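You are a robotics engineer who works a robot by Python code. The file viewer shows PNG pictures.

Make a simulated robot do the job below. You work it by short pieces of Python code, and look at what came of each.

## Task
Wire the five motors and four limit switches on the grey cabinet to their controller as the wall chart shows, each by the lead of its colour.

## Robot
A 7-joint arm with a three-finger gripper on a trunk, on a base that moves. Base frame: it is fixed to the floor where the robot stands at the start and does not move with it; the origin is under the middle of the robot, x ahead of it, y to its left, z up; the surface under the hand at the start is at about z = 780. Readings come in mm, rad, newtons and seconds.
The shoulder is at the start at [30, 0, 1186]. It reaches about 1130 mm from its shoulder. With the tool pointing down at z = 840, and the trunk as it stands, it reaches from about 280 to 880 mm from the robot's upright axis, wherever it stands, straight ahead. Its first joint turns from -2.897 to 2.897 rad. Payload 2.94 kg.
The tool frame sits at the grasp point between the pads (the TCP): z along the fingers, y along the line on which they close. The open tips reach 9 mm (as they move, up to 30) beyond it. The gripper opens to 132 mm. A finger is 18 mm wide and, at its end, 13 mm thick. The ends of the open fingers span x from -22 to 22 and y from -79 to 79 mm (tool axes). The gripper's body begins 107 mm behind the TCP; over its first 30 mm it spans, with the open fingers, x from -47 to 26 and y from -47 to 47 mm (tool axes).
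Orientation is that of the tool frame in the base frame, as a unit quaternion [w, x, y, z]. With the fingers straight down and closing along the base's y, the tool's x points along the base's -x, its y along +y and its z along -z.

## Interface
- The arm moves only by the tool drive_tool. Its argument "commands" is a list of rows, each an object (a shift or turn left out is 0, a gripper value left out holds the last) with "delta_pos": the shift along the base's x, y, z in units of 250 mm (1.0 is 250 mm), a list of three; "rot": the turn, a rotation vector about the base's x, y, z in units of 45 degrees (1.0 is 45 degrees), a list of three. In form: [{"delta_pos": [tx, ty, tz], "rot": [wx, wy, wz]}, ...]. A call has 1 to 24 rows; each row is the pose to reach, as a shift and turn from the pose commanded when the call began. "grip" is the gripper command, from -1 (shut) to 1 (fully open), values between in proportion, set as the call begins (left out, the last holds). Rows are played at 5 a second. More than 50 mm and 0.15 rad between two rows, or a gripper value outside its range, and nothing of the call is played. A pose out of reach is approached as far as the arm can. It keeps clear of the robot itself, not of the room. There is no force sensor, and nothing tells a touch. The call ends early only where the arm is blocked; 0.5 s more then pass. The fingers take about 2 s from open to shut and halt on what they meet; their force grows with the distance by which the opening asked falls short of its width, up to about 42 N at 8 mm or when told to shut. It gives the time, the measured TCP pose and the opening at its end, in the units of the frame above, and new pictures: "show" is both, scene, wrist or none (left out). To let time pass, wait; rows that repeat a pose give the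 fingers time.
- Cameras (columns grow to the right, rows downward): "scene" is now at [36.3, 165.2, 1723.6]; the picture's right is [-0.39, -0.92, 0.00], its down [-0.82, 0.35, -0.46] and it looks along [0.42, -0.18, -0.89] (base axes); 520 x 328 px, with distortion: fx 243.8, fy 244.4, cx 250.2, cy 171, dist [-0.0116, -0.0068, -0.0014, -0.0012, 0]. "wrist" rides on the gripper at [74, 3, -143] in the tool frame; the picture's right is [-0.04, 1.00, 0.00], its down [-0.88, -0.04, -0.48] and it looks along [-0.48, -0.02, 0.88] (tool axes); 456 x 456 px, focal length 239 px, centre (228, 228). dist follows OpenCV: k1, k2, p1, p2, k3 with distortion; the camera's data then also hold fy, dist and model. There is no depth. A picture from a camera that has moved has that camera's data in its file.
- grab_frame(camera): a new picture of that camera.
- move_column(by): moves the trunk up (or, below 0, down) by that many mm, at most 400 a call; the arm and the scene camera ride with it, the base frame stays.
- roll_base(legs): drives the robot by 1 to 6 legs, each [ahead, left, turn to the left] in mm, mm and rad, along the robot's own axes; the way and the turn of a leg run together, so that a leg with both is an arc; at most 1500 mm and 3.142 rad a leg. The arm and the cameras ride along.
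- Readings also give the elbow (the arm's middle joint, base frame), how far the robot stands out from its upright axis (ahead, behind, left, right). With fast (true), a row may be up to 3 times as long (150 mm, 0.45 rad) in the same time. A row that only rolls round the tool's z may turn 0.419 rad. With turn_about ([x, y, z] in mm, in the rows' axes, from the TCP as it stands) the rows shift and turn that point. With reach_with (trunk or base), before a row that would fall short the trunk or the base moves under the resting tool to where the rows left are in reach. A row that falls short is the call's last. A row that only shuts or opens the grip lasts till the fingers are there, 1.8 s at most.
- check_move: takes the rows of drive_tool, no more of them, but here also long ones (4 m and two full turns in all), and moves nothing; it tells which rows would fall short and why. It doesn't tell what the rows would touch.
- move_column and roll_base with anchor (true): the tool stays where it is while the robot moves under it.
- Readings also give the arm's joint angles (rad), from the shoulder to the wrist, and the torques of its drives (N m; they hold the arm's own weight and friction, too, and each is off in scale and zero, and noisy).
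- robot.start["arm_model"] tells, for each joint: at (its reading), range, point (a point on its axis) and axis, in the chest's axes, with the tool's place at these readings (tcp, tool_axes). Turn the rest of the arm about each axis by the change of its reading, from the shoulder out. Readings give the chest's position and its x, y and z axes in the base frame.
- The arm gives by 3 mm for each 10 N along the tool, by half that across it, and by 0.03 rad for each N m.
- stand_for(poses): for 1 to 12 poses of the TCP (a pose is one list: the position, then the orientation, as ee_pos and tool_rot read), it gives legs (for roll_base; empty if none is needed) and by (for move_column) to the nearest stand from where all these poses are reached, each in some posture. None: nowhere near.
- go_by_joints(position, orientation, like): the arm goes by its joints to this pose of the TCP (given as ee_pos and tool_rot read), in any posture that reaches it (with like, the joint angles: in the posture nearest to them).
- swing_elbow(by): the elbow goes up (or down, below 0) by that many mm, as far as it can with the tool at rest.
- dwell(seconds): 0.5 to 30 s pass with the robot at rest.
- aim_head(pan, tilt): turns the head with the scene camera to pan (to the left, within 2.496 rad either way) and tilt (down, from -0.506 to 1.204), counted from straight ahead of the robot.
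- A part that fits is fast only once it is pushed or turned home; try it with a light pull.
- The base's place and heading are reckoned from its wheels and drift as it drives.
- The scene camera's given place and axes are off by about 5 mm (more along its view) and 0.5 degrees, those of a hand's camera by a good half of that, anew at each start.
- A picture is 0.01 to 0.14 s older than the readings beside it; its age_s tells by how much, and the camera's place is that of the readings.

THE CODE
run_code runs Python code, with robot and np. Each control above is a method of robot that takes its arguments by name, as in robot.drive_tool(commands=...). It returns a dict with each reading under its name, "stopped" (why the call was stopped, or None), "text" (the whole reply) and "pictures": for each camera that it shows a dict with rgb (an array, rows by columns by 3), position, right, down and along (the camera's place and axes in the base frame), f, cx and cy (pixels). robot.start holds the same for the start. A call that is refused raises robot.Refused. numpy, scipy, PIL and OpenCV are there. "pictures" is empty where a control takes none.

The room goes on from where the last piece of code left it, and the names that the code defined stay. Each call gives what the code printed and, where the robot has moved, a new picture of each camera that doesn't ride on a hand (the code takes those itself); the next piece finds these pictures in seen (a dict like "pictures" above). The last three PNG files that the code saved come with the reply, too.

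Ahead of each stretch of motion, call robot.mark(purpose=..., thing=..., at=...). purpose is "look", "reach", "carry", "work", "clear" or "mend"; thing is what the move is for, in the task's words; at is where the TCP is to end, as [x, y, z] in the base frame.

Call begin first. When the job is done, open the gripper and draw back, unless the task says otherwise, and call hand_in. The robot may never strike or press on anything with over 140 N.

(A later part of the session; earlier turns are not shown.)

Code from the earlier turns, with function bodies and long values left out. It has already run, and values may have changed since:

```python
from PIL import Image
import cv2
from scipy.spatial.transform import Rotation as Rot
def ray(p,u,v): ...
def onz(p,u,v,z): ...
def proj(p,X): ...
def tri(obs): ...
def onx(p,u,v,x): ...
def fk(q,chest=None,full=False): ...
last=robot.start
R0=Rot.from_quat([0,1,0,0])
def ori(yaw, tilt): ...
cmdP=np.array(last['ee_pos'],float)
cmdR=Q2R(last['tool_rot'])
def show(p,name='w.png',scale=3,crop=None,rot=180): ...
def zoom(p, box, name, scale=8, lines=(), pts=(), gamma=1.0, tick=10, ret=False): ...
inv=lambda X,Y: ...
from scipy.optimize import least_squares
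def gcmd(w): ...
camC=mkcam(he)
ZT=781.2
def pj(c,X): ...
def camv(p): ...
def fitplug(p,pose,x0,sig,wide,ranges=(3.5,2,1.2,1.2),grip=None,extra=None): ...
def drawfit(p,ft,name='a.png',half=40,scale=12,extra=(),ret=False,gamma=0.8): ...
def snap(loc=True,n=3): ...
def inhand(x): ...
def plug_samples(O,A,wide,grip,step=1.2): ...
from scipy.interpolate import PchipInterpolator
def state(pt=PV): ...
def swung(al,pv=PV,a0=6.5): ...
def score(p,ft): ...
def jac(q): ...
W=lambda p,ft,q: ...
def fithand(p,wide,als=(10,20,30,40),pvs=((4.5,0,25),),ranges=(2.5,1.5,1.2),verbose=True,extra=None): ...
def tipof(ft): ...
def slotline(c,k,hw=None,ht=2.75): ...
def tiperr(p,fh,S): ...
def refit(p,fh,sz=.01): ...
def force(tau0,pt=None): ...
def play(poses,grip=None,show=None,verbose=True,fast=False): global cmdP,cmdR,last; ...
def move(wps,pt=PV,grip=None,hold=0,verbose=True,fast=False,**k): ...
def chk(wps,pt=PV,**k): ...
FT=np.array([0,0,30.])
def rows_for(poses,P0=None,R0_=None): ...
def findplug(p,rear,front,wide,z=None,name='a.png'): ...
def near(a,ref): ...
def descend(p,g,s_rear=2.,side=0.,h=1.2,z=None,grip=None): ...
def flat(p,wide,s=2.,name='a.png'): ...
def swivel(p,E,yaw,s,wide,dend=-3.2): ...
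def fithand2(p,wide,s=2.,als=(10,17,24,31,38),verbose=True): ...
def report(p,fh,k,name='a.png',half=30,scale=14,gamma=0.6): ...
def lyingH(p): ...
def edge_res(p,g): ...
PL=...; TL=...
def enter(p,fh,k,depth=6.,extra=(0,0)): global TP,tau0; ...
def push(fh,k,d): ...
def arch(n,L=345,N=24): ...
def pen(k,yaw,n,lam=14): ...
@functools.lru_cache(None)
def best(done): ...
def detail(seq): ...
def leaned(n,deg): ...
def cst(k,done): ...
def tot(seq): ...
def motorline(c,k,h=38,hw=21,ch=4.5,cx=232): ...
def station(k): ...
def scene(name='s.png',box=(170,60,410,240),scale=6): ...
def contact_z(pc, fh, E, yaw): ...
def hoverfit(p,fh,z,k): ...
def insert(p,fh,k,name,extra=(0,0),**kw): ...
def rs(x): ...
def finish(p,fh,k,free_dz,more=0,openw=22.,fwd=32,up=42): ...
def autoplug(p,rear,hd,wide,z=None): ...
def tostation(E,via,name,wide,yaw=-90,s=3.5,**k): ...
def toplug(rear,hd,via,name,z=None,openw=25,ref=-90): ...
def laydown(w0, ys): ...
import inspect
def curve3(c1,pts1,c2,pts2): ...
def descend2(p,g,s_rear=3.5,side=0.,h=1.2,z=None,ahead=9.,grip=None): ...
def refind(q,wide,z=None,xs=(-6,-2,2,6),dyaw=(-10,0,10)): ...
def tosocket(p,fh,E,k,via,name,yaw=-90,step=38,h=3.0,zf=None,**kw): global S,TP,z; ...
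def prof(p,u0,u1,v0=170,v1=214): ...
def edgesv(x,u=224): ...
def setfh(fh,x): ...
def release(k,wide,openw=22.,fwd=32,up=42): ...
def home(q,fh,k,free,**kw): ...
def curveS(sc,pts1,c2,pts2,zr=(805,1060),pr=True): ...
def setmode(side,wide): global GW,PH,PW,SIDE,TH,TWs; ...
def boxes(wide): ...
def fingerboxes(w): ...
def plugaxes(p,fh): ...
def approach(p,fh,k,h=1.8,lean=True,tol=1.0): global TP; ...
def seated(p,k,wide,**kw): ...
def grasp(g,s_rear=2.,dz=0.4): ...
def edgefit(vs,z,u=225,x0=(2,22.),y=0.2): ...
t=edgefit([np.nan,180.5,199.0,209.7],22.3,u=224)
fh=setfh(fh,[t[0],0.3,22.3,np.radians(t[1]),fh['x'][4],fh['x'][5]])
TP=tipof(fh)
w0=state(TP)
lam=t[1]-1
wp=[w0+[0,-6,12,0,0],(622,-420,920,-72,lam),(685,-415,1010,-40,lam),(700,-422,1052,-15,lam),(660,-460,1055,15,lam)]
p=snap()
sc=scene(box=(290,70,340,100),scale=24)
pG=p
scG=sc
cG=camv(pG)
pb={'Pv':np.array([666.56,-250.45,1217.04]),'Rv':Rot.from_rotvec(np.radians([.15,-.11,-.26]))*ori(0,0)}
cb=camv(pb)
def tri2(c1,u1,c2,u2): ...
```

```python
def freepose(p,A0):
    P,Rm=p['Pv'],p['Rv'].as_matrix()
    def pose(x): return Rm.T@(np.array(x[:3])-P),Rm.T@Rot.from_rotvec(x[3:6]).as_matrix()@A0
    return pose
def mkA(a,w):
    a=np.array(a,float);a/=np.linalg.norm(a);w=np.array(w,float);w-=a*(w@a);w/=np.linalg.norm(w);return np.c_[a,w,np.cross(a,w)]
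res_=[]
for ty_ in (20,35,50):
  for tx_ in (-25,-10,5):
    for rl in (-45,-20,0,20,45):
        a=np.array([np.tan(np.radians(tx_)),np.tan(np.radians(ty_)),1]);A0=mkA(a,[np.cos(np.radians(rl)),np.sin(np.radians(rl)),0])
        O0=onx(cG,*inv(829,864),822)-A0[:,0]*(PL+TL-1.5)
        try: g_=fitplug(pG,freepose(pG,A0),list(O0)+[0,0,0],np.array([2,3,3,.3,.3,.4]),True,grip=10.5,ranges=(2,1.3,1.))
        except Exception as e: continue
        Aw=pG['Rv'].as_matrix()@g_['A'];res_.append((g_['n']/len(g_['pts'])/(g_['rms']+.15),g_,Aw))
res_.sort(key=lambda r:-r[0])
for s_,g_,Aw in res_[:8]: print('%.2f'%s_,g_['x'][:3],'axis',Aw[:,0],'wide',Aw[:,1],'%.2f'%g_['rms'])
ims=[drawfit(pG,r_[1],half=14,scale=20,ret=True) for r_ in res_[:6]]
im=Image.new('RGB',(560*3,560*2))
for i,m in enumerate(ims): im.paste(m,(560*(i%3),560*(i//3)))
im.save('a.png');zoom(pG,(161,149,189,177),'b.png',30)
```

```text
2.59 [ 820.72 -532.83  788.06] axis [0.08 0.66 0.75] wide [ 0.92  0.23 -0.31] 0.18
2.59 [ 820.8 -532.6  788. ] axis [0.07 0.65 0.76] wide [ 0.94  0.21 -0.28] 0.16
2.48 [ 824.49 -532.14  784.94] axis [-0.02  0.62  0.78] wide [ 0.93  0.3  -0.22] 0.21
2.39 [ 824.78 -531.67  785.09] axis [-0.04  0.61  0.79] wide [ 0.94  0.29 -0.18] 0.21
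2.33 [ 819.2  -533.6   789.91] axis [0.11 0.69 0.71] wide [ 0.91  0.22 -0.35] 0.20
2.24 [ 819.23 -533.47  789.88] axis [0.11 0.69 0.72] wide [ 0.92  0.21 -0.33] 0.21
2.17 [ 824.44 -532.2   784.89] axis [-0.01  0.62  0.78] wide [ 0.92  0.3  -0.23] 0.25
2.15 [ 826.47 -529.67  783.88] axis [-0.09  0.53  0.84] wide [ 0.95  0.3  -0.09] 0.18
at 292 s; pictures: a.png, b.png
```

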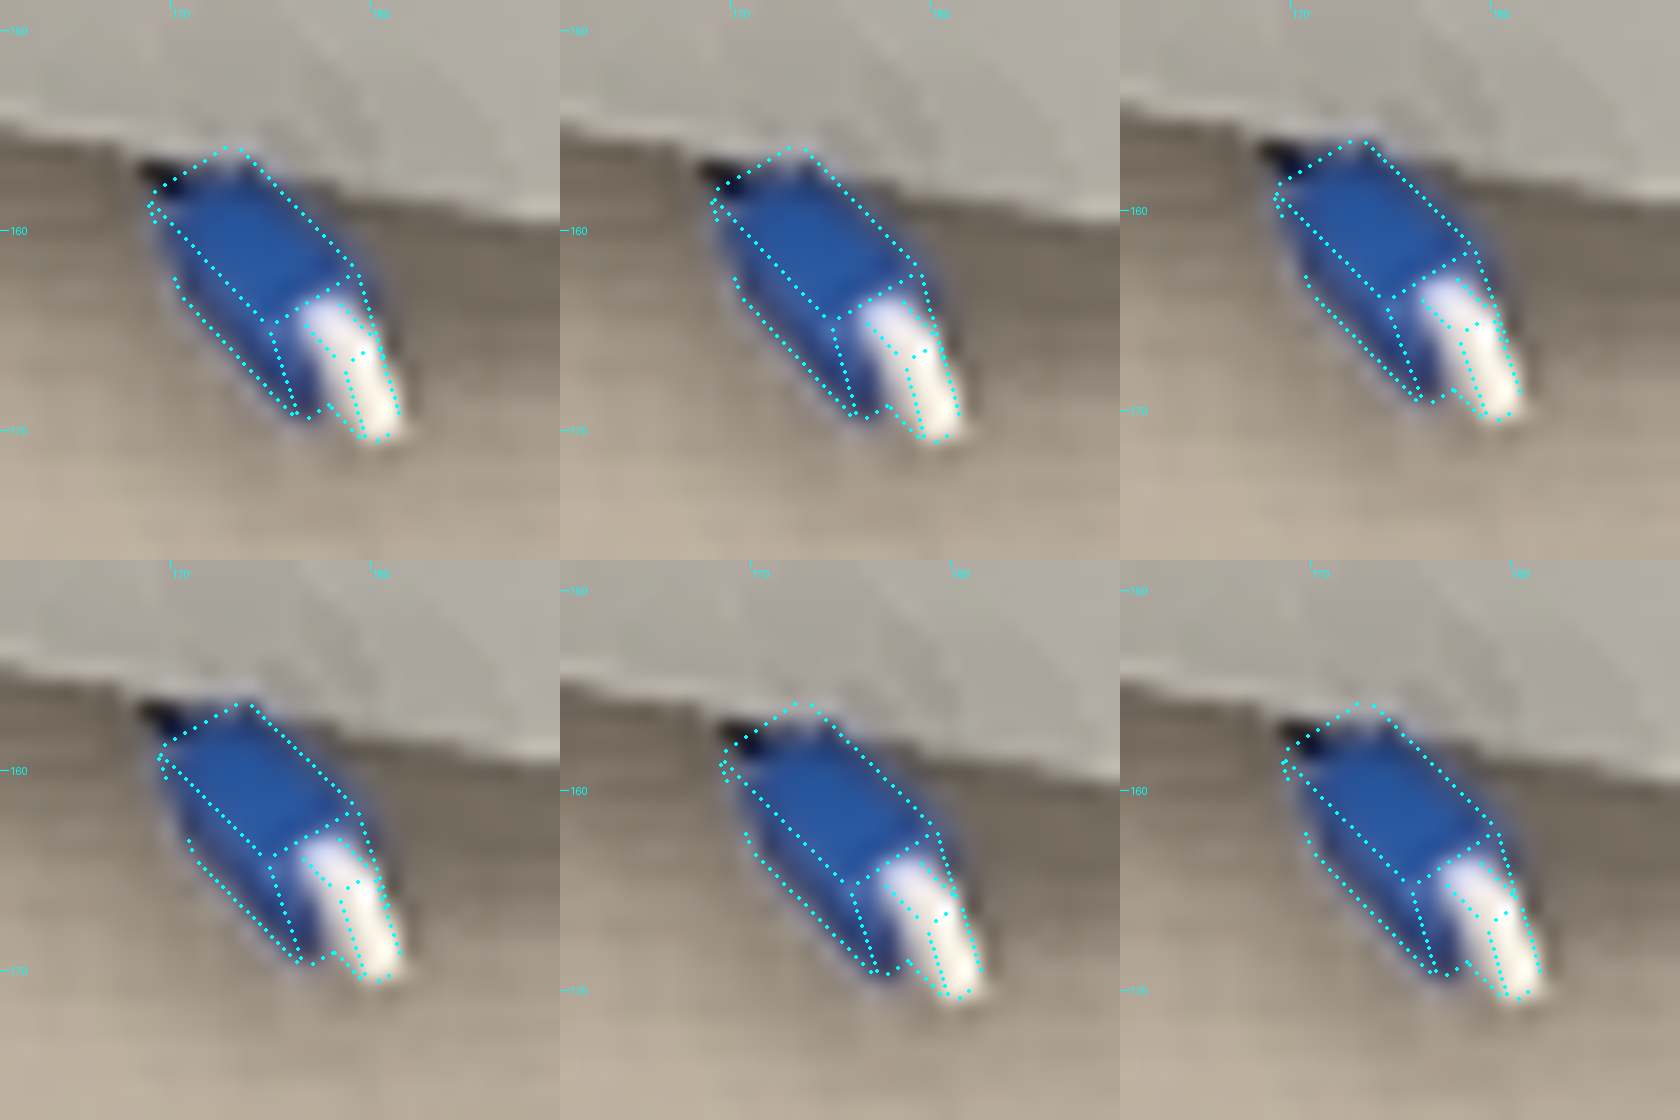

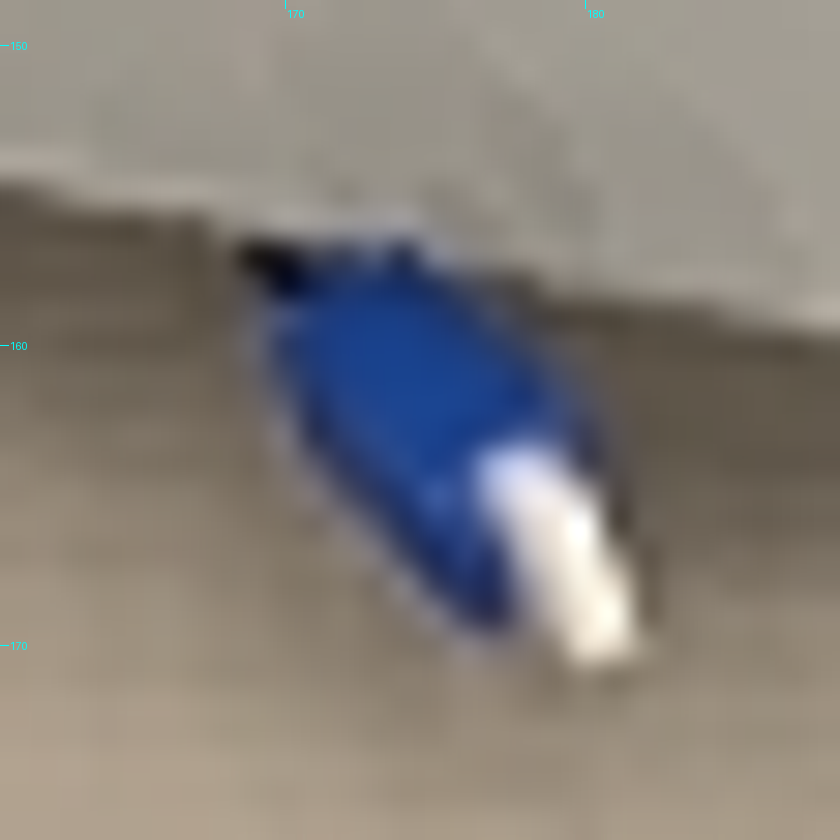

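```python
am=robot.start['arm_model'];print(am)
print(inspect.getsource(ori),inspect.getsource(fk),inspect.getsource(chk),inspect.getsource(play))
def tline(c,P,R,pts): return np.array([proj(c,P+R.apply(q))[0] for q in pts])
def circ(r,zz): return [(r*np.cos(a),r*np.sin(a),zz) for a in np.linspace(0,2*np.pi,25)]
L=[tline(scG,pG['Pv'],pG['Rv'],circ(47,zz)) for zz in(-137,-187,-237,-287)]
zoom(scG,(320,0,410,75),'s.png',14,lines=L)
```

```text
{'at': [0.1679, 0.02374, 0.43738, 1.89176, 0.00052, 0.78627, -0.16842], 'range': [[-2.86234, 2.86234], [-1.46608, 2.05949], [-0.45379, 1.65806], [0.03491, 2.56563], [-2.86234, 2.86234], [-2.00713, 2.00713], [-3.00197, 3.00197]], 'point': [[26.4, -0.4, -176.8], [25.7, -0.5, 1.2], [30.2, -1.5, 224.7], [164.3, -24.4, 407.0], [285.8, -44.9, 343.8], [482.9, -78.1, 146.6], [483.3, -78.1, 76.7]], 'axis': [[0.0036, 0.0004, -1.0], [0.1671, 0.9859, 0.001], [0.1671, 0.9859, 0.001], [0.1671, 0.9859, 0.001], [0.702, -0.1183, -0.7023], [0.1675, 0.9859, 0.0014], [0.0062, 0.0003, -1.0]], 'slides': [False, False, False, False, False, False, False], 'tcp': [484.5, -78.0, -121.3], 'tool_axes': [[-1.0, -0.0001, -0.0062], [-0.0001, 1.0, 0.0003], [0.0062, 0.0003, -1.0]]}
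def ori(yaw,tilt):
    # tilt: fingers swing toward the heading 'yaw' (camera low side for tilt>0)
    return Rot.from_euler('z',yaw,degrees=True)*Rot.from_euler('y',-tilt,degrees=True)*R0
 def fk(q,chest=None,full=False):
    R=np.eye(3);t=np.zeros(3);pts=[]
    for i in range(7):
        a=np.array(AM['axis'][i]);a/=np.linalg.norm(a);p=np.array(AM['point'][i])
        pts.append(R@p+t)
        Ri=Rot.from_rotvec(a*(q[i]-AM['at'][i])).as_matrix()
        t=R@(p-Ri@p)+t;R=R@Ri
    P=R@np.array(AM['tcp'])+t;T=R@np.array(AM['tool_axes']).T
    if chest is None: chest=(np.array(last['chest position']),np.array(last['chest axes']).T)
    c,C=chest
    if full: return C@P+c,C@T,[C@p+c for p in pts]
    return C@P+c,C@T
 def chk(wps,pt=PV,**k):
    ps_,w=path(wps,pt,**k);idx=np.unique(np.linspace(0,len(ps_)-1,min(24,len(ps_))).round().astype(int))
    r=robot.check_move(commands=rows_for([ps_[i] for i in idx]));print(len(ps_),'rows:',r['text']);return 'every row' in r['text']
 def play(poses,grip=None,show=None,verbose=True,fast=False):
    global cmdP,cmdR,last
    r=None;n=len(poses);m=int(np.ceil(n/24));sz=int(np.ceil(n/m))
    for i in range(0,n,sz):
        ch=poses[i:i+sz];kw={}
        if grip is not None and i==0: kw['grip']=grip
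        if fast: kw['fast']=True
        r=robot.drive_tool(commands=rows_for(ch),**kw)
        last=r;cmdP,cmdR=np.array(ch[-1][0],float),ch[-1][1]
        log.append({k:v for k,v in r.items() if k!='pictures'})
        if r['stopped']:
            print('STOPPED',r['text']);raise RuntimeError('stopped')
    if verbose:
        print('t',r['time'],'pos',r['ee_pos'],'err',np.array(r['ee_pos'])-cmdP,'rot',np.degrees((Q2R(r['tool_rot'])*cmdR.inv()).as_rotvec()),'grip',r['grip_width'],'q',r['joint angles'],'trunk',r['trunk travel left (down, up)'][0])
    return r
at 292 s; pictures: s.png
```

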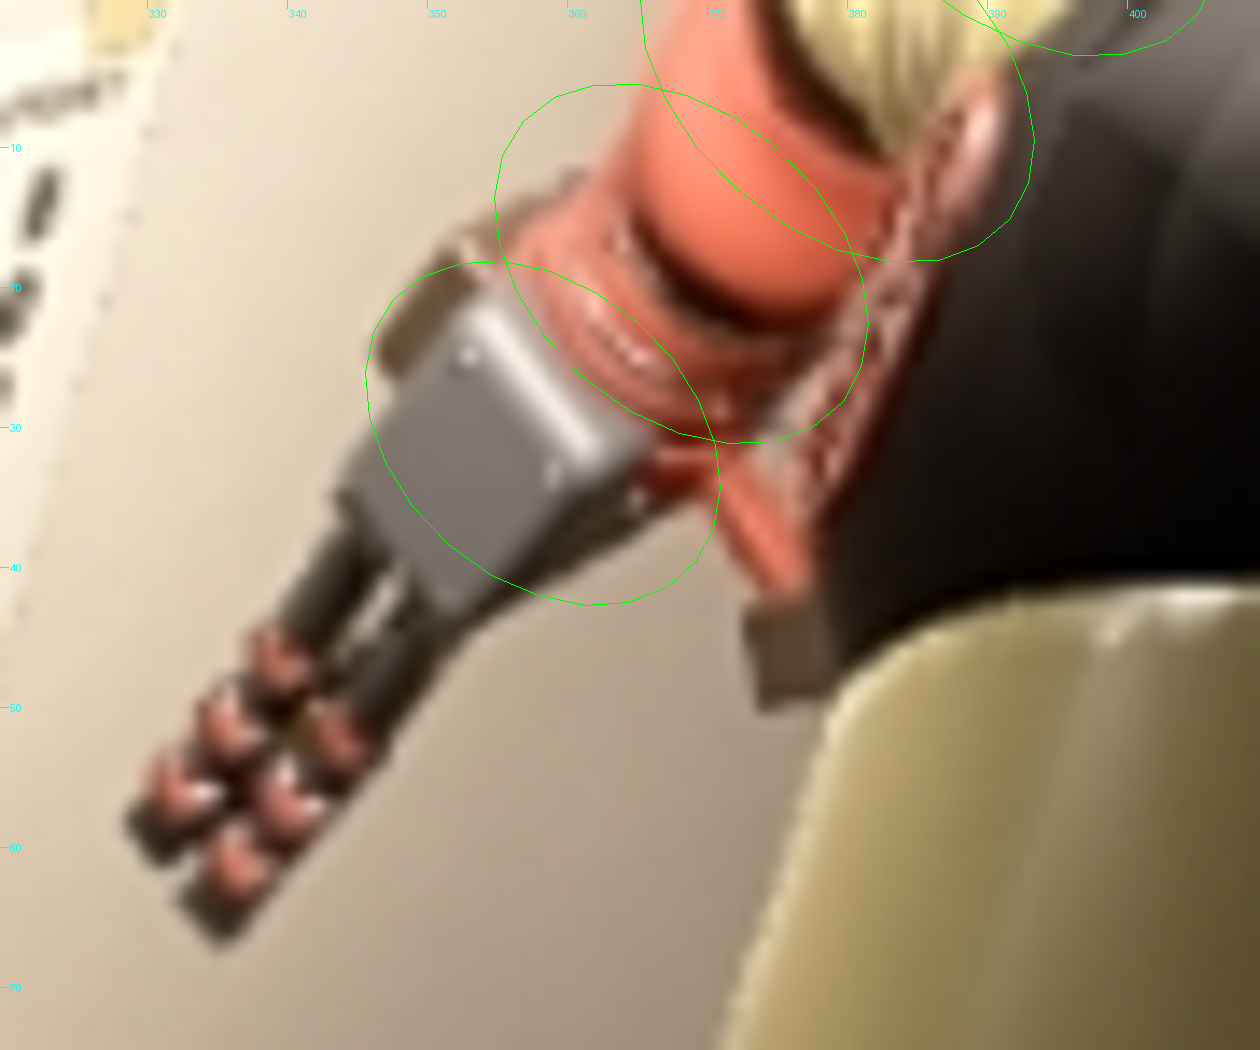

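```python
XW=833.3
def ori3(psi,t,sg): return Rot.from_euler('y',-t,degrees=True)*Rot.from_euler('x',-sg,degrees=True)*Rot.from_euler('z',psi,degrees=True)*R0
print(ori3(0,0,15).apply([0,0,1]),ori3(0,20,0).apply([0,0,1]))
def corners(lo,hi): return np.array([[a,b,c] for a in(lo[0],hi[0]) for b in(lo[1],hi[1]) for c in(lo[2],hi[2])],float)
def handpts(g):
    o=[]
    for x0,x1,s in((4,22,1),(-22,-4,1),(-9,9,-1)):
        o.append(corners((x0,s*g/2,0),(x1,s*(g/2+13),30)))
        o.append(corners((x0-1,s*(g/2+4),0),(x1+1,s*(g/2+19),12)))
        o.append(corners((x0-1,s*(g/2+4),-60),(x1+1,s*(g/2+27),-30)))
    o.append(corners((-47,-47,-167),(26,47,-107)));o.append(corners((-27,-64,-167),(27,64,-120)))
    return np.vstack(o)
def plugpts(O,A,n=.5):
    return np.array([[a,w,h] for a in np.arange(0,PL+.01,n) for w in np.arange(-7.5,7.51,n) for h in(-5.44,5.44)])
def seat(R,g,c=.5):
    Q=R.apply(handpts(g)-FT);return XW-c-Q[:,0].max(),ZT+c-Q[:,2].min(),int(Q[:,0].argmax())//8
Og=np.array([823.3,-532.3,786.]);Ag=mkA([0.02,.63,.78],[.93,.28,-.24])
def evalgrip(psi,t,sg,O=Og,A=Ag,e=2,pr=False):
    R=ori3(psi,t,sg);Rm=R.as_matrix()
    allp=np.vstack([np.array([[a,w,h] for a in np.linspace(b[0][0],b[1][0],23) for w in np.linspace(b[0][1],b[1][1],16) for h in(b[0][2],b[1][2])]) for b in boxes(True)])@A.T+O
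    g=24;y=O[1]+10
    for _ in range(8):
        x,zz,who=seat(R,g);T_=(allp-[x,y,zz])@Rm;m=T_[:,2]<1
        if m.sum()<3: return None
        lo,hi=T_[m,1].min(),T_[m,1].max();g=hi-lo+5;y+=(hi+lo)/2/Rm[1,1]
    # final: plug upright between the pads, rear on the edge, against the wall
    x2,z2,_=seat(R,11);z2=max(z2,zz)
    n=Rm[:,1];a=np.array([0,0,1.]);a=np.cross([1,0,0],n);a*=np.sign(a[2]);a/=np.linalg.norm(a);w=np.cross(n,a);w*=np.sign(w[0])
    cs=corners((0,-7.5,-5.44),(PL,7.5,5.44))@np.c_[a,w,n].T;Of=np.array([XW-cs[:,0].max(),0,ZT-cs[cs[:,0]<cs[:,0].min()+1][:,2].min()])
    Of[1]=y-((Of[0]-x2)*n[0]+(Of[2]-z2)*n[2])/n[1]
    G=np.array([[u,v] for u in np.arange(.25,PL,.5) for v in np.arange(-7.25,7.5,.5)]);F=(Of+G[:,:1]*a+G[:,1:]*w-[x2,y,z2])@Rm
    area=((F[:,2]<-e)&(F[:,0]>-9)&(F[:,0]<-4)).sum()*.25;area1=((F[:,2]<-e)&(F[:,0]>-9)).sum()*.25
    up=np.vstack([[u,v,-5.44*np.sign(A[1,2])] for u,v in G])@A.T+O;U=(up-[x,y,zz])@Rm;a0=((U[:,2]<-e)&(abs(U[:,0])<9)).sum()*.25
    return dict(g=round(g,1),open=np.round([x,y,zz],1),closed_x=round(x2,1),area=area,single=area1,single0=a0,mis=round(np.degrees(np.arccos(abs(n@A[:,2]))),1),who=who)
for psi in(10,18,26):
  for t_ in(18,24):
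    for sg in(0,10,20): print(psi,t_,sg,evalgrip(psi,t_,sg))
```

```text
[ 0.   -0.26 -0.97] [ 0.34  0.   -0.94]
10 18 0 {'g': np.float64(29.9), 'open': array([ 814.7, -526.4,  789.9]), 'closed_x': np.float64(813.1), 'area': np.float64(19.0), 'single': np.float64(19.0), 'single0': np.float64(49.0), 'mis': np.float64(36.0), 'who': 3}
10 18 10 {'g': np.float64(24.9), 'open': array([ 813.4, -525.4,  793.3]), 'closed_x': np.float64(812.6), 'area': np.float64(12.25), 'single': np.float64(12.25), 'single0': np.float64(21.75), 'mis': np.float64(29.3), 'who': 3}
10 18 20 {'g': np.float64(22.1), 'open': array([ 812.5, -523.6,  796.2]), 'closed_x': np.float64(812.1), 'area': np.float64(6.75), 'single': np.float64(6.75), 'single0': np.float64(9.5), 'mis': np.float64(24.2), 'who': 3}
10 24 0 {'g': np.float64(28.0), 'open': array([ 815.2, -525.3,  792.4]), 'closed_x': np.float64(813.9), 'area': np.float64(16.0), 'single': np.float64(16.0), 'single0': np.float64(37.75), 'mis': np.float64(35.3), 'who': 3}
10 24 10 {'g': np.float64(23.3), 'open': array([ 813.8, -523.8,  795.5]), 'closed_x': np.float64(813.2), 'area': np.float64(8.25), 'single': np.float64(8.25), 'single0': np.float64(14.75), 'mis': np.float64(29.6), 'who': 3}
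10 24 20 {'g': np.float64(20.5), 'open': array([ 812.7, -522.5,  798.1]), 'closed_x': np.float64(812.6), 'area': np.float64(2.25), 'single': np.float64(2.25), 'single0': np.float64(4.0), 'mis': np.float64(25.8), 'who': 3}
18 18 0 {'g': np.float64(26.9), 'open': array([ 816.9, -527.3,  790.7]), 'closed_x': np.float64(814.5), 'area': np.float64(32.75), 'single': np.float64(32.75), 'single0': np.float64(88.75), 'mis': np.float64(31.2), 'who': 3}
18 18 10 {'g': np.float64(22.9), 'open': array([ 815.3, -526.9,  793.2]), 'closed_x': np.float64(813.9), 'area': np.float64(23.5), 'single': np.float64(23.5), 'single0': np.float64(50.75), 'mis': np.float64(23.5), 'who': 3}
18 18 20 {'g': np.float64(20.8), 'open': array([ 814.2, -525.7,  795.4]), 'closed_x': np.float64(813.2), 'area': np.float64(15.25), 'single': np.float64(15.25), 'single0': np.float64(30.25), 'mis': np.float64(17.1), 'who': 3}
18 24 0 {'g': np.float64(25.1), 'open': array([ 817.2, -526.2,  793.4]), 'closed_x': np.float64(815.2), 'area': np.float64(24.75), 'single': np.float64(25.0), 'single0': np.float64(66.0), 'mis': np.float64(29.7), 'who': 3}
18 24 10 {'g': np.float64(21.5), 'open': array([ 815.5, -525.2,  795.7]), 'closed_x': np.float64(814.4), 'area': np.float64(15.0), 'single': np.float64(15.0), 'single0': np.float64(34.25), 'mis': np.float64(22.9), 'who': 3}
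18 24 20 {'g': np.float64(19.9), 'open': array([ 814.2, -523.9,  797.8]), 'closed_x': np.float64(813.6), 'area': np.float64(6.0), 'single': np.float64(6.0), 'single0': np.float64(15.75), 'mis': np.float64(18.1), 'who': 3}
26 18 0 {'g': np.float64(24.5), 'open': array([ 814.6, -528.7,  791.2]), 'closed_x': np.float64(815.4), 'area': np.float64(37.0), 'single': np.float64(38.0), 'single0': np.float64(48.5), 'mis': np.float64(27.6), 'who': 6}
26 18 10 {'g': np.float64(20.8), 'open': array([ 815.9, -528. ,  792.9]), 'closed_x': np.float64(815.5), 'area': np.float64(36.0), 'single': np.float64(37.75), 'single0': np.float64(62.75), 'mis': np.float64(19.2), 'who': 9}
26 18 20 {'g': np.float64(18.9), 'open': array([ 815.1, -527.9,  794.3]), 'closed_x': np.float64(814.7), 'area': np.float64(28.25), 'single': np.float64(28.75), 'single0': np.float64(48.25), 'mis': np.float64(11.3), 'who': 9}
26 24 0 {'g': np.float64(22.1), 'open': array([ 815.8, -527.1,  794. ]), 'closed_x': np.float64(816.9), 'area': np.float64(29.0), 'single': np.float64(35.0), 'single0': np.float64(44.75), 'mis': np.float64(25.2), 'who': 6}
26 24 10 {'g': np.float64(19.7), 'open': array([ 817.4, -526.1,  795.5]), 'closed_x': np.float64(815.9), 'area': np.float64(21.75), 'single': np.float64(23.75), 'single0': np.float64(55.5), 'mis': np.float64(17.5), 'who': 3}
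26 24 20 {'g': np.float64(18.9), 'open': array([ 816. , -525.4,  797. ]), 'closed_x': np.float64(814.9), 'area': np.float64(13.0), 'single': np.float64(13.25), 'single0': np.float64(33.75), 'mis': np.float64(11.0), 'who': 3}
at 292 s; pictures: none, as the robot has not moved
```

```python
from scipy.spatial.transform import Slerp
def path3(wps,step=40,astep=.13,pt=FT,ease=True):
    Ps=np.array([cmdP+cmdR.apply(pt)]+[w[0] for w in wps],float);Rs=Rot.concatenate([cmdR]+[w[1] for w in wps])
    d=[max(np.linalg.norm(Ps[i+1]-Ps[i])/step,(Rs[i+1]*Rs[i].inv()).magnitude()/astep,1e-3) for i in range(len(wps))]
    s=np.r_[0,np.cumsum(d)];T=s[-1];cur=PchipInterpolator(s,Ps);sl=Slerp(s,Rs)
    if ease and T>2: n=int(np.ceil(T*1.1+1.1));w=np.ones(n);w[0]=.6;w[-1]=.35
    else: w=np.ones(max(1,int(np.ceil(T))))
    tt=np.minimum(np.cumsum(w)/w.sum()*T,T);return [(cur(t)-sl(t).apply(pt),sl(t)) for t in tt]
def move3(wps,grip=None,hold=0,check=False,**k):
    ps_=path3(wps,**k)
    if check:
        r=robot.check_move(commands=rows_for(ps_[:24]));print(r['text'])
        if 'every row' not in r['text']: return None
    return play(ps_+[ps_[-1]]*hold,grip=grip)
RG=ori3(27,19,14);ev=evalgrip(27,19,14);print(ev)
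tG=np.array(ev['open']);hv=tG-RG.apply([0,0,40])+[-7,0,0]
print(robot.check_move(commands=rows_for([(tG-RG.apply(FT),RG)]))['text'])
robot.mark(purpose='mend',thing='blue lead plug wedged behind the cabinet',at=list(tG-RG.apply(FT)))
r=move3([((735,-492,940),RG),(hv,RG)],grip=gcmd(25),check=True,step=36)
if r: p=snap();show(p);zoom(p,(190,120,270,215),'a.png',12)
```

```text
{'g': np.float64(19.7), 'open': array([ 816.7, -527.6,  793.8]), 'closed_x': np.float64(815.5), 'area': np.float64(31.25), 'single': np.float64(33.25), 'single0': np.float64(67.0), 'mis': np.float64(15.2), 'who': 6}
every row is in reach
every row is in reach
t 294.4 pos [782.5, -511.4, 859.8] err [-5.09 -0.73  1.78] rot [ 0.04 -0.2   0.05] grip 25.3 q [0.59, 1.147, 0.159, 0.859, -0.042, 0.559, -0.99] trunk -261.0
no board patches; P [ 783.64 -510.06  859.5 ] vs cmd [-3.95  0.6   1.48]
at 294 s; pictures: scene, w.png, a.png
```

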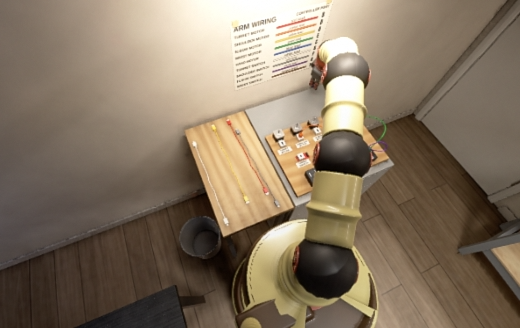

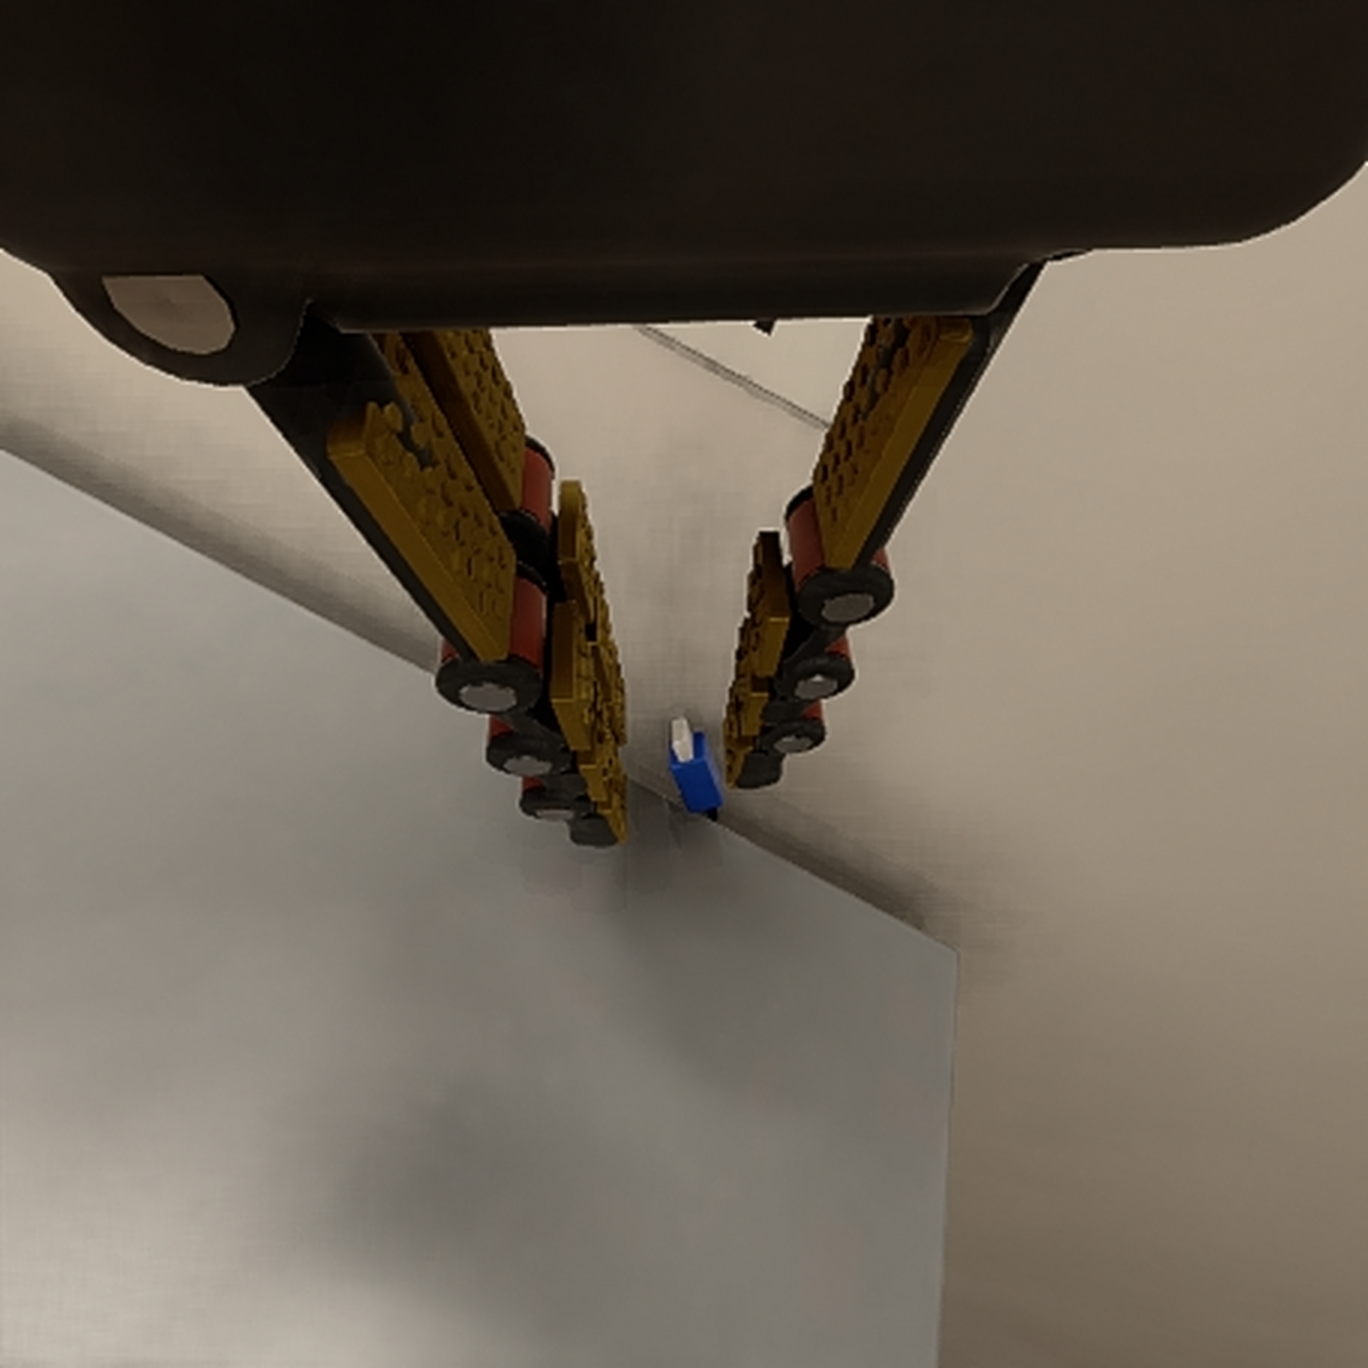

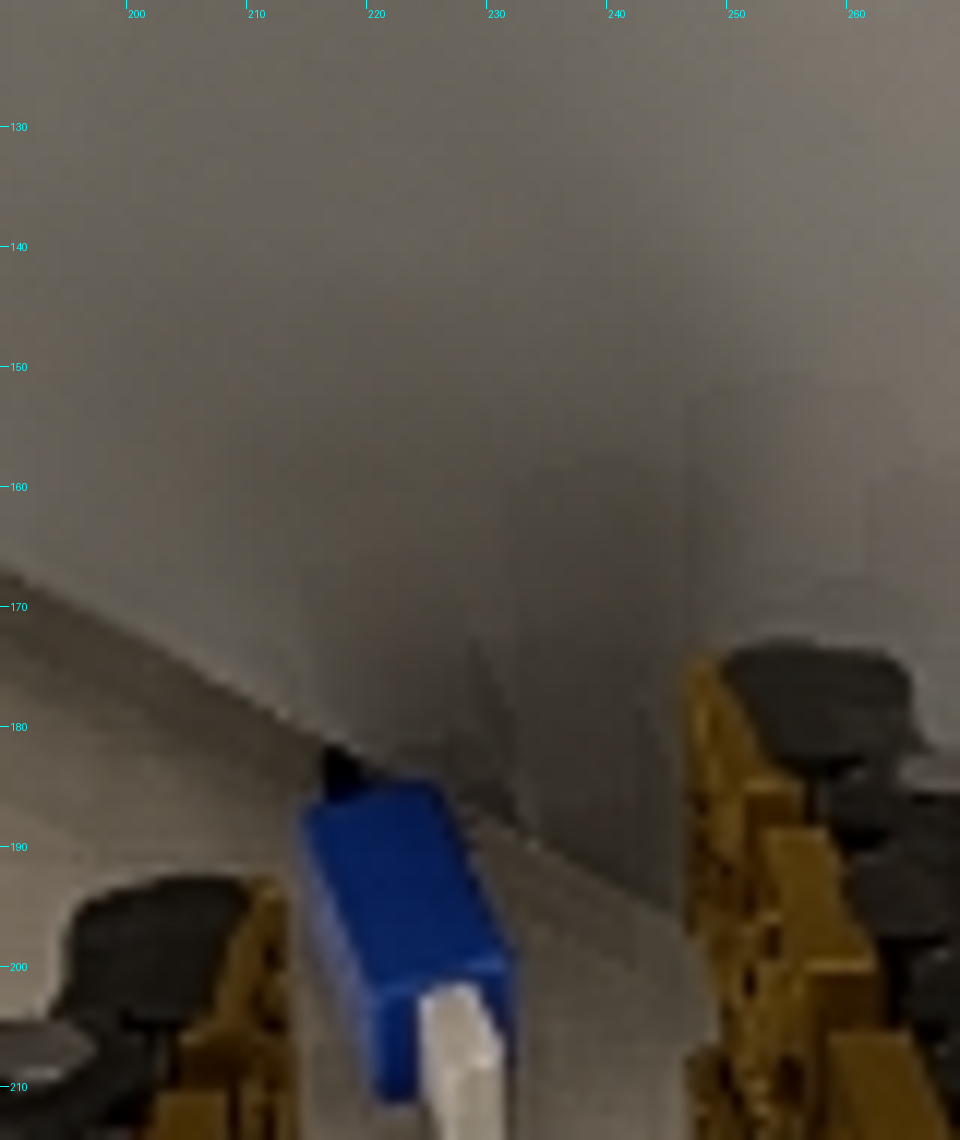

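```python
p2=p;c2=camv(p2)
for uv in [(0,450),(200,555),(430,672),(760,845),(957,950)]: print('edge',onz(c2,*inv(*uv),ZT))
print('corner',tri2(c2,inv(958,951),cG,inv(1003,925)))
print('chart edge on x=833.5',onx(c2,*inv(640,328),833.5),onx(c2,*inv(825,427),833.5))
def fit2(views,O0,A0,sig,ranges=(3,2,1.3,1.)):
    x=np.r_[O0,0,0,0.];x0=x.copy()
    for rg in ranges:
        obs=[]
        for q,gw in views:
            g_=fitplug(q,freepose(q,A0),x,np.array([1e-4]*6),True,grip=gw,ranges=(rg,))
            pose=freepose(q,A0);O,A=pose(x);pts,dirs,ids=plug_samples(O,A,True,gw)
            img=np.sqrt(q['rgb'].astype(np.float32)/255)
            uv=pj(camC,pts@A.T+O);t=pj(camC,(pts+dirs*.5)@A.T+O)-uv;ln=np.linalg.norm(t,axis=1);t/=ln[:,None];n=np.c_[-t[:,1],t[:,0]]
            s=np.arange(-rg-.5,rg+.51,.1);qq=(uv[:,None]+s[None,:,None]*n[:,None]).astype(np.float32)
            v=cv2.remap(img,qq[...,0],qq[...,1],cv2.INTER_CUBIC);gr=np.linalg.norm(v[:,10:]-v[:,:-10],axis=2);ss=s[5:-5];j=(gr*np.exp(-.5*(ss/(rg*1.1))**2)).argmax(1)
            gm=gr[np.arange(len(j)),j];w=np.clip(gm/.12,0,1)*(j>0)*(j<len(ss)-1)*(gm>.03)*np.clip(ln/.35,0,1)
            obs.append((pose,pts,uv+ss[j][:,None]*n,n,w))
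        def rs(y):
            o=[]
            for i,(pose,pts,tgt,n,w) in enumerate(obs):
                yy=y[:6].copy()
                if i>0: yy[:3]+=y[6:9]
                O,A=pose(yy);e=((pj(camC,pts@A.T+O)-tgt)*n).sum(1)/(.35*max(1,rg/1.5));o.append(np.sign(e)*np.sqrt(2*np.log1p(e**2/2))*w*.6)
            return np.r_[np.concatenate(o),(y[:6]-x0)/sig,y[6:9]/1.]
        ff=least_squares(rs,np.r_[x,0,0,0]);x=ff.x[:6]
    A=Rot.from_rotvec(x[3:]).as_matrix()@A0;q=views[0][0];O_,A_=freepose(q,A0)(x)
    return x[:3],A,dict(O=O_,A=A_,pts=plug_samples(O_,A_,True,views[0][1])[0]),ff.x[6:],ff.cost
rr_=[]
for d_ in(-3,0,3):
    O0=onx(c2,*inv(690,762),823+d_)-Ag[:,0]*PL
    r_=fit2([(p2,25),(pG,10.5)],O0,Ag,np.array([3,3,3,.2,.2,.3]));rr_.append(r_)
    cs=corners((0,-7.48,-5.44),(PL,7.48,5.44))@r_[1].T+r_[0];print(r_[0],'a',r_[1][:,0],'w',r_[1][:,1],'dv',r_[3],'%.0f'%r_[4],'xmax %.1f'%cs[:,0].max(),'outer low corner',cs[cs[:,0].argsort()[:2]])
rb=min(rr_,key=lambda r:r[4]);drawfit(p2,rb[2],'a.png',half=24,scale=20)
```

```text
edge [ 816.92 -278.97  781.2 ]
edge [ 817.06 -351.44  781.2 ]
edge [ 818.58 -435.14  781.2 ]
edge [ 818.94 -559.26  781.2 ]
edge [ 818.53 -634.79  781.2 ]
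corner (array([ 810.76, -627.88,  792.27]), np.float64(0.9150830202305308))
chart edge on x=833.5 [ 833.5  -464.3   909.07] [ 833.5  -510.63  909.32]
[ 820.28 -535.71  785.66] a [-0.12  0.55  0.82] w [ 0.85  0.48 -0.2 ] dv [0.39 0.6  0.24] 18 xmax 829.4 outer low corner [[ 808.55 -523.51  802.27]
 [ 811.13 -535.61  784.28]]
[ 822.   -536.08  783.26] a [-0.11  0.56  0.82] w [ 0.85  0.48 -0.21] dv [0.39 0.79 0.21] 16 xmax 831.2 outer low corner [[ 810.46 -523.78  799.93]
 [ 812.84 -535.99  781.99]]
[ 824.22 -536.36  780.61] a [-0.11  0.56  0.82] w [ 0.85  0.47 -0.21] dv [0.32 0.57 0.18] 19 xmax 833.4 outer low corner [[ 812.74 -523.99  797.27]
 [ 815.06 -536.21  779.32]]
at 294 s; pictures: a.png
```

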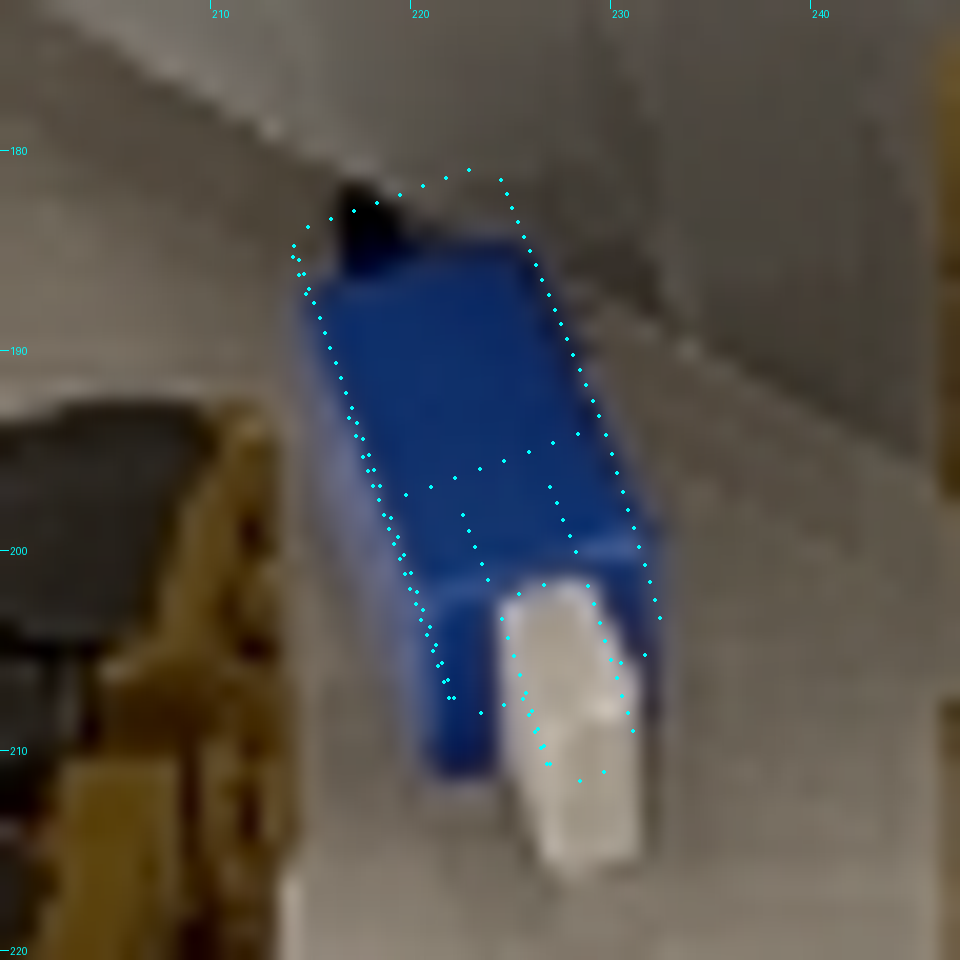

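```python
def cornerfit(q,obs,O0,A0,zprior=None):
    c_=camv(q);M=np.array([o[0] for o in obs],float);U=np.array([o[1] for o in obs],float)
    def rs(x):
        A=Rot.from_rotvec(x[3:]).as_matrix()@A0;r=((pj(c_,M@A.T+x[:3])-U)/.35).ravel()
        return r if zprior is None else np.r_[r,(x[2]-zprior)/.05]
    f=least_squares(rs,np.r_[O0,0,0,0]);return f.x[:3],Rot.from_rotvec(f.x[3:]).as_matrix()@A0,f
nn=np.cross(Ag[:,0],Ag[:,1]);print(nn)
hw,hh=7.35,5.35
obs=[((0,-hw,-hh),(214.7,186.6)),((0,-hw,hh),(225.6,184.3)),((PL,-hw,-hh),(220.7,202.0)),((PL,-hw,hh),(232.2,199.7)),((PL,hw,-hh),(220.7,211.4)),((PL+TL,6.3,-2.15),(226.5,216.2)),((PL+TL,6.3,2.15),(231.3,215.4)),((PL+TL,-6.3,2.15),(231.3,207.3)),((PL,-6.3,-2.15),(224.4,202.4)),((PL,-6.3,2.15),(229,201.3))]
for zp in (None,783,785,787,789):
    O_,A_,f=cornerfit(p2,obs,Og,Ag,zp);cs=corners((0,-7.48,-5.44),(PL,7.48,5.44))@A_.T+O_
    print(zp,O_,'a',A_[:,0],'w',A_[:,1],'cost %.1f'%f.cost,'xmax %.1f'%cs[:,0].max(),'rear outer corners',cs[0],cs[1],'rear inner low',cs[3])
```

```text
[-0.37  0.73 -0.58]
None [ 826.88 -536.03  781.01] a [0.02 0.64 0.77] w [ 0.95  0.23 -0.22] cost 7.1 xmax 836.1 rear outer corners [ 821.52 -541.75  785.92] [ 818.06 -533.81  779.33] rear inner low [ 832.25 -530.32  776.1 ]
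783 [ 825.33 -535.75  783.  ] a [0.01 0.64 0.77] w [ 0.95  0.24 -0.21] cost 7.7 xmax 834.4 rear outer corners [ 819.96 -541.51  787.85] [ 816.51 -533.56  781.28] rear inner low [ 830.69 -529.99  778.14]
785 [ 823.77 -535.46  785.  ] a [0.   0.64 0.77] w [ 0.95  0.24 -0.2 ] cost 9.4 xmax 832.6 rear outer corners [ 818.41 -541.27  789.79] [ 814.95 -533.3   783.24] rear inner low [ 829.14 -529.65  780.2 ]
787 [ 822.23 -535.17  787.  ] a [-0.01  0.63  0.78] w [ 0.95  0.25 -0.2 ] cost 12.3 xmax 831.0 rear outer corners [ 816.86 -541.03  791.73] [ 813.41 -533.05  785.2 ] rear inner low [ 827.59 -529.31  782.26]
789 [ 820.68 -534.88  788.99] a [-0.01  0.63  0.78] w [ 0.95  0.26 -0.19] cost 16.5 xmax 829.5 rear outer corners [ 815.32 -540.79  793.66] [ 811.86 -532.79  787.15] rear inner low [ 826.05 -528.97  784.32]
at 294 s; pictures: none, as the robot has not moved
```

```python
XW=834.4;Og,Ag,_=cornerfit(p2,obs,Og,Ag,783)
def evalgrip2(psi,t,sg,O=None,A=None,e=1.5,c=0.2):
    O=Og if O is None else O;A=Ag if A is None else A
    R=ori3(psi,t,sg);Rm=R.as_matrix()
    allp=np.vstack([np.array([[a,w,h] for a in np.linspace(b[0][0],b[1][0],23) for w in np.linspace(b[0][1],b[1][1],16) for h in(b[0][2],b[1][2])]) for b in boxes(True)])@A.T+O
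    g=24;y=O[1]+10
    for _ in range(8):
        x,zz,who=seat(R,g,c);T_=(allp-[x,y,zz])@Rm;m=T_[:,2]<1
        if m.sum()<3: return None
        lo,hi=T_[m,1].min(),T_[m,1].max();g=hi-lo+4.5;y+=(hi+lo)/2/Rm[1,1]
    x2,z2,who2=seat(R,11.5,c)
    G=np.array([[u,v] for u in np.arange(.25,PL,.5) for v in np.arange(-7.25,7.5,.5)])
    def ar(O_,a,w,T0):
        n=Rm[:,1];mid=O_+a*17;T0=np.array(T0);T0[1]+=((mid-T0)@n)/n[1]
        F=(O_+G[:,:1]*a+G[:,1:]*w-T0)@Rm;return ((F[:,2]<-e)&(F[:,0]>-9)&(F[:,0]<-4)).sum()*.25
    a0=ar(O,A[:,0],A[:,1],[x2,y,z2])
    n=Rm[:,1];a=np.cross([1,0,0],n);a*=np.sign(a[2]);a/=np.linalg.norm(a);w=np.cross(n,a);w*=np.sign(w[0])
    cs=corners((0,-7.5,-5.44),(PL,7.5,5.44))@np.c_[a,w,n].T;Of=np.array([XW-cs[:,0].max(),O[1],ZT-cs[cs[:,0]<cs[:,0].min()+1][:,2].min()])
    return dict(g=float(round(g,1)),open=np.round([x,y,zz],1),closed=np.round([x2,z2],1),a0=float(a0),a1=float(ar(Of,a,w,[x2,y,z2])),ext=float(round(np.ptp(cs[:,0]),1)),mis=float(round(np.degrees(np.arccos(abs(n@A[:,2]))),1)),who=(who,who2))
for psi in(22,28,34):
  for t_ in(14,17,20):
    for sg in(0,8,16,24): print(psi,t_,sg,evalgrip2(psi,t_,sg))
```

```text
22 14 0 {'g': 24.1, 'open': array([ 808. , -533.4,  788.6]), 'closed': array([808., 788.]), 'a0': 0.0, 'a1': 0.0, 'ext': 17.9, 'mis': 32.0, 'who': (9, 9)}
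22 14 8 {'g': 20.8, 'open': array([ 808.5, -533.1,  790.3]), 'closed': array([808.5, 789.3]), 'a0': 0.0, 'a1': 0.0, 'ext': 17.8, 'mis': 24.9, 'who': (9, 9)}
22 14 16 {'g': 18.8, 'open': array([ 808.4, -532.8,  791.7]), 'closed': array([808.4, 790.5]), 'a0': 0.0, 'a1': 0.0, 'ext': 17.6, 'mis': 17.8, 'who': (9, 9)}
22 14 24 {'g': 17.8, 'open': array([ 807.7, -532.4,  793.1]), 'closed': array([807.7, 791.6]), 'a0': 0.0, 'a1': 0.0, 'ext': 17.4, 'mis': 11.1, 'who': (9, 9)}
22 17 0 {'g': 23.9, 'open': array([ 815.7, -530.4,  790.1]), 'closed': array([815.7, 789.4]), 'a0': 39.5, 'a1': 39.25, 'ext': 17.9, 'mis': 30.9, 'who': (9, 9)}
22 17 8 {'g': 20.5, 'open': array([ 816.4, -530. ,  791.7]), 'closed': array([816.2, 790.6]), 'a0': 40.25, 'a1': 43.5, 'ext': 17.7, 'mis': 24.0, 'who': (9, 3)}
22 17 16 {'g': 18.7, 'open': array([ 816.3, -529.4,  793.1]), 'closed': array([815.7, 791.8]), 'a0': 34.75, 'a1': 38.0, 'ext': 17.5, 'mis': 17.2, 'who': (9, 3)}
22 17 24 {'g': 17.8, 'open': array([ 815.4, -528.7,  794.4]), 'closed': array([815.1, 793. ]), 'a0': 29.75, 'a1': 31.75, 'ext': 17.2, 'mis': 10.9, 'who': (9, 3)}
22 20 0 {'g': 23.0, 'open': array([ 817.7, -529.2,  791.5]), 'closed': array([817.1, 790.8]), 'a0': 39.0, 'a1': 43.0, 'ext': 17.9, 'mis': 29.9, 'who': (6, 3)}
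22 20 8 {'g': 20.0, 'open': array([ 817.7, -529.1,  793. ]), 'closed': array([816.4, 792. ]), 'a0': 32.75, 'a1': 38.0, 'ext': 17.6, 'mis': 23.1, 'who': (3, 3)}
22 20 16 {'g': 18.3, 'open': array([ 816.7, -528.2,  794.4]), 'closed': array([815.8, 793.1]), 'a0': 27.75, 'a1': 31.75, 'ext': 17.3, 'mis': 16.7, 'who': (3, 3)}
22 20 24 {'g': 17.7, 'open': array([ 815.9, -527.3,  795.8]), 'closed': array([815.2, 794.3]), 'a0': 22.25, 'a1': 25.0, 'ext': 17.0, 'mis': 11.1, 'who': (3, 3)}
28 14 0 {'g': 22.4, 'open': array([ 805.7, -536. ,  788.8]), 'closed': array([805.7, 788.2]), 'a0': 0.0, 'a1': 0.0, 'ext': 18.3, 'mis': 30.8, 'who': (9, 9)}
28 14 8 {'g': 20.2, 'open': array([ 806. , -535.9,  790.1]), 'closed': array([806. , 789.1]), 'a0': 0.0, 'a1': 0.0, 'ext': 18.2, 'mis': 23.8, 'who': (9, 9)}
28 14 16 {'g': 18.7, 'open': array([ 805.7, -536. ,  791.1]), 'closed': array([805.7, 789.9]), 'a0': 0.0, 'a1': 0.0, 'ext': 18.1, 'mis': 16.7, 'who': (9, 9)}
28 14 24 {'g': 17.4, 'open': array([ 804.7, -536.5,  792.1]), 'closed': array([804.7, 790.7]), 'a0': 0.0, 'a1': 0.0, 'ext': 18.0, 'mis': 9.7, 'who': (9, 9)}
28 17 0 {'g': 22.1, 'open': array([ 813.5, -531.9,  790.4]), 'closed': array([813.5, 789.7]), 'a0': 10.75, 'a1': 9.0, 'ext': 18.3, 'mis': 29.4, 'who': (9, 9)}
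28 17 8 {'g': 19.9, 'open': array([ 813.9, -531.7,  791.6]), 'closed': array([813.9, 790.5]), 'a0': 14.75, 'a1': 14.5, 'ext': 18.2, 'mis': 22.4, 'who': (9, 9)}
28 17 16 {'g': 18.2, 'open': array([ 813.5, -531.5,  792.5]), 'closed': array([813.5, 791.3]), 'a0': 12.75, 'a1': 12.75, 'ext': 18.0, 'mis': 15.4, 'who': (9, 9)}
28 17 24 {'g': 16.9, 'open': array([ 812.3, -531.9,  793.4]), 'closed': array([812.3, 792.1]), 'a0': 5.75, 'a1': 5.0, 'ext': 17.8, 'mis': 8.4, 'who': (9, 9)}
28 20 0 {'g': 21.3, 'open': array([ 816.3, -530.2,  791.8]), 'closed': array([818.5, 791.1]), 'a0': 41.25, 'a1': 47.5, 'ext': 18.3, 'mis': 28.0, 'who': (6, 6)}
28 20 8 {'g': 19.4, 'open': array([ 817.5, -529.4,  793. ]), 'closed': array([817.7, 791.9]), 'a0': 37.5, 'a1': 44.5, 'ext': 18.1, 'mis': 21.1, 'who': (6, 3)}
28 20 16 {'g': 17.9, 'open': array([ 818.2, -528.8,  793.9]), 'closed': array([817. , 792.7]), 'a0': 34.0, 'a1': 40.5, 'ext': 17.9, 'mis': 14.2, 'who': (3, 3)}
28 20 24 {'g': 16.6, 'open': array([ 817.1, -529. ,  794.7]), 'closed': array([816.3, 793.4]), 'a0': 32.0, 'a1': 35.0, 'ext': 17.7, 'mis': 7.5, 'who': (3, 3)}
34 14 0 {'g': 21.4, 'open': array([ 804. , -539.5,  789. ]), 'closed': array([804. , 788.3]), 'a0': 0.0, 'a1': 0.0, 'ext': 18.5, 'mis': 30.7, 'who': (9, 9)}
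34 14 8 {'g': 20.7, 'open': array([ 804.1, -539.8,  789.9]), 'closed': array([804.1, 788.8]), 'a0': 0.0, 'a1': 0.0, 'ext': 18.5, 'mis': 24.1, 'who': (9, 9)}
34 14 16 {'g': 19.9, 'open': array([ 803.6, -540.6,  790.7]), 'closed': array([803.6, 789.2]), 'a0': 0.0, 'a1': 0.0, 'ext': 18.4, 'mis': 17.6, 'who': (9, 9)}
34 14 24 {'g': 18.7, 'open': array([ 802.4, -541.2,  792.2]), 'closed': array([802.4, 790.5]), 'a0': 0.0, 'a1': 0.0, 'ext': 18.3, 'mis': 11.7, 'who': (9, 9)}
34 17 0 {'g': 20.8, 'open': array([ 811.9, -534. ,  790.6]), 'closed': array([811.9, 789.8]), 'a0': 0.25, 'a1': 0.0, 'ext': 18.5, 'mis': 29.0, 'who': (9, 9)}
34 17 8 {'g': 19.8, 'open': array([ 812. , -534. ,  791.4]), 'closed': array([812. , 790.2]), 'a0': 0.75, 'a1': 0.0, 'ext': 18.4, 'mis': 22.4, 'who': (9, 9)}
34 17 16 {'g': 19.0, 'open': array([ 811.3, -534.7,  792.1]), 'closed': array([811.3, 790.7]), 'a0': 0.0, 'a1': 0.0, 'ext': 18.3, 'mis': 15.9, 'who': (9, 9)}
34 17 24 {'g': 17.9, 'open': array([ 809.9, -535.9,  792.6]), 'closed': array([809.9, 791.1]), 'a0': 0.0, 'a1': 0.0, 'ext': 18.2, 'mis': 9.7, 'who': (9, 9)}
34 20 0 {'g': 19.9, 'open': array([ 815.1, -531.3,  792. ]), 'closed': array([817.3, 791.2]), 'a0': 32.0, 'a1': 38.5, 'ext': 18.5, 'mis': 27.3, 'who': (6, 6)}
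34 20 8 {'g': 19.0, 'open': array([ 816. , -530.8,  792.8]), 'closed': array([817.8, 791.6]), 'a0': 37.75, 'a1': 44.0, 'ext': 18.4, 'mis': 20.7, 'who': (6, 6)}
34 20 16 {'g': 18.2, 'open': array([ 816.8, -530.5,  793.4]), 'closed': array([818.3, 792.1]), 'a0': 41.75, 'a1': 45.25, 'ext': 18.3, 'mis': 14.1, 'who': (6, 6)}
34 20 24 {'g': 17.2, 'open': array([ 817.5, -530.4,  793.9]), 'closed': array([817.5, 792.5]), 'a0': 41.25, 'a1': 42.5, 'ext': 18.1, 'mis': 7.8, 'who': (9, 9)}
at 294 s; pictures: none, as the robot has not moved
```

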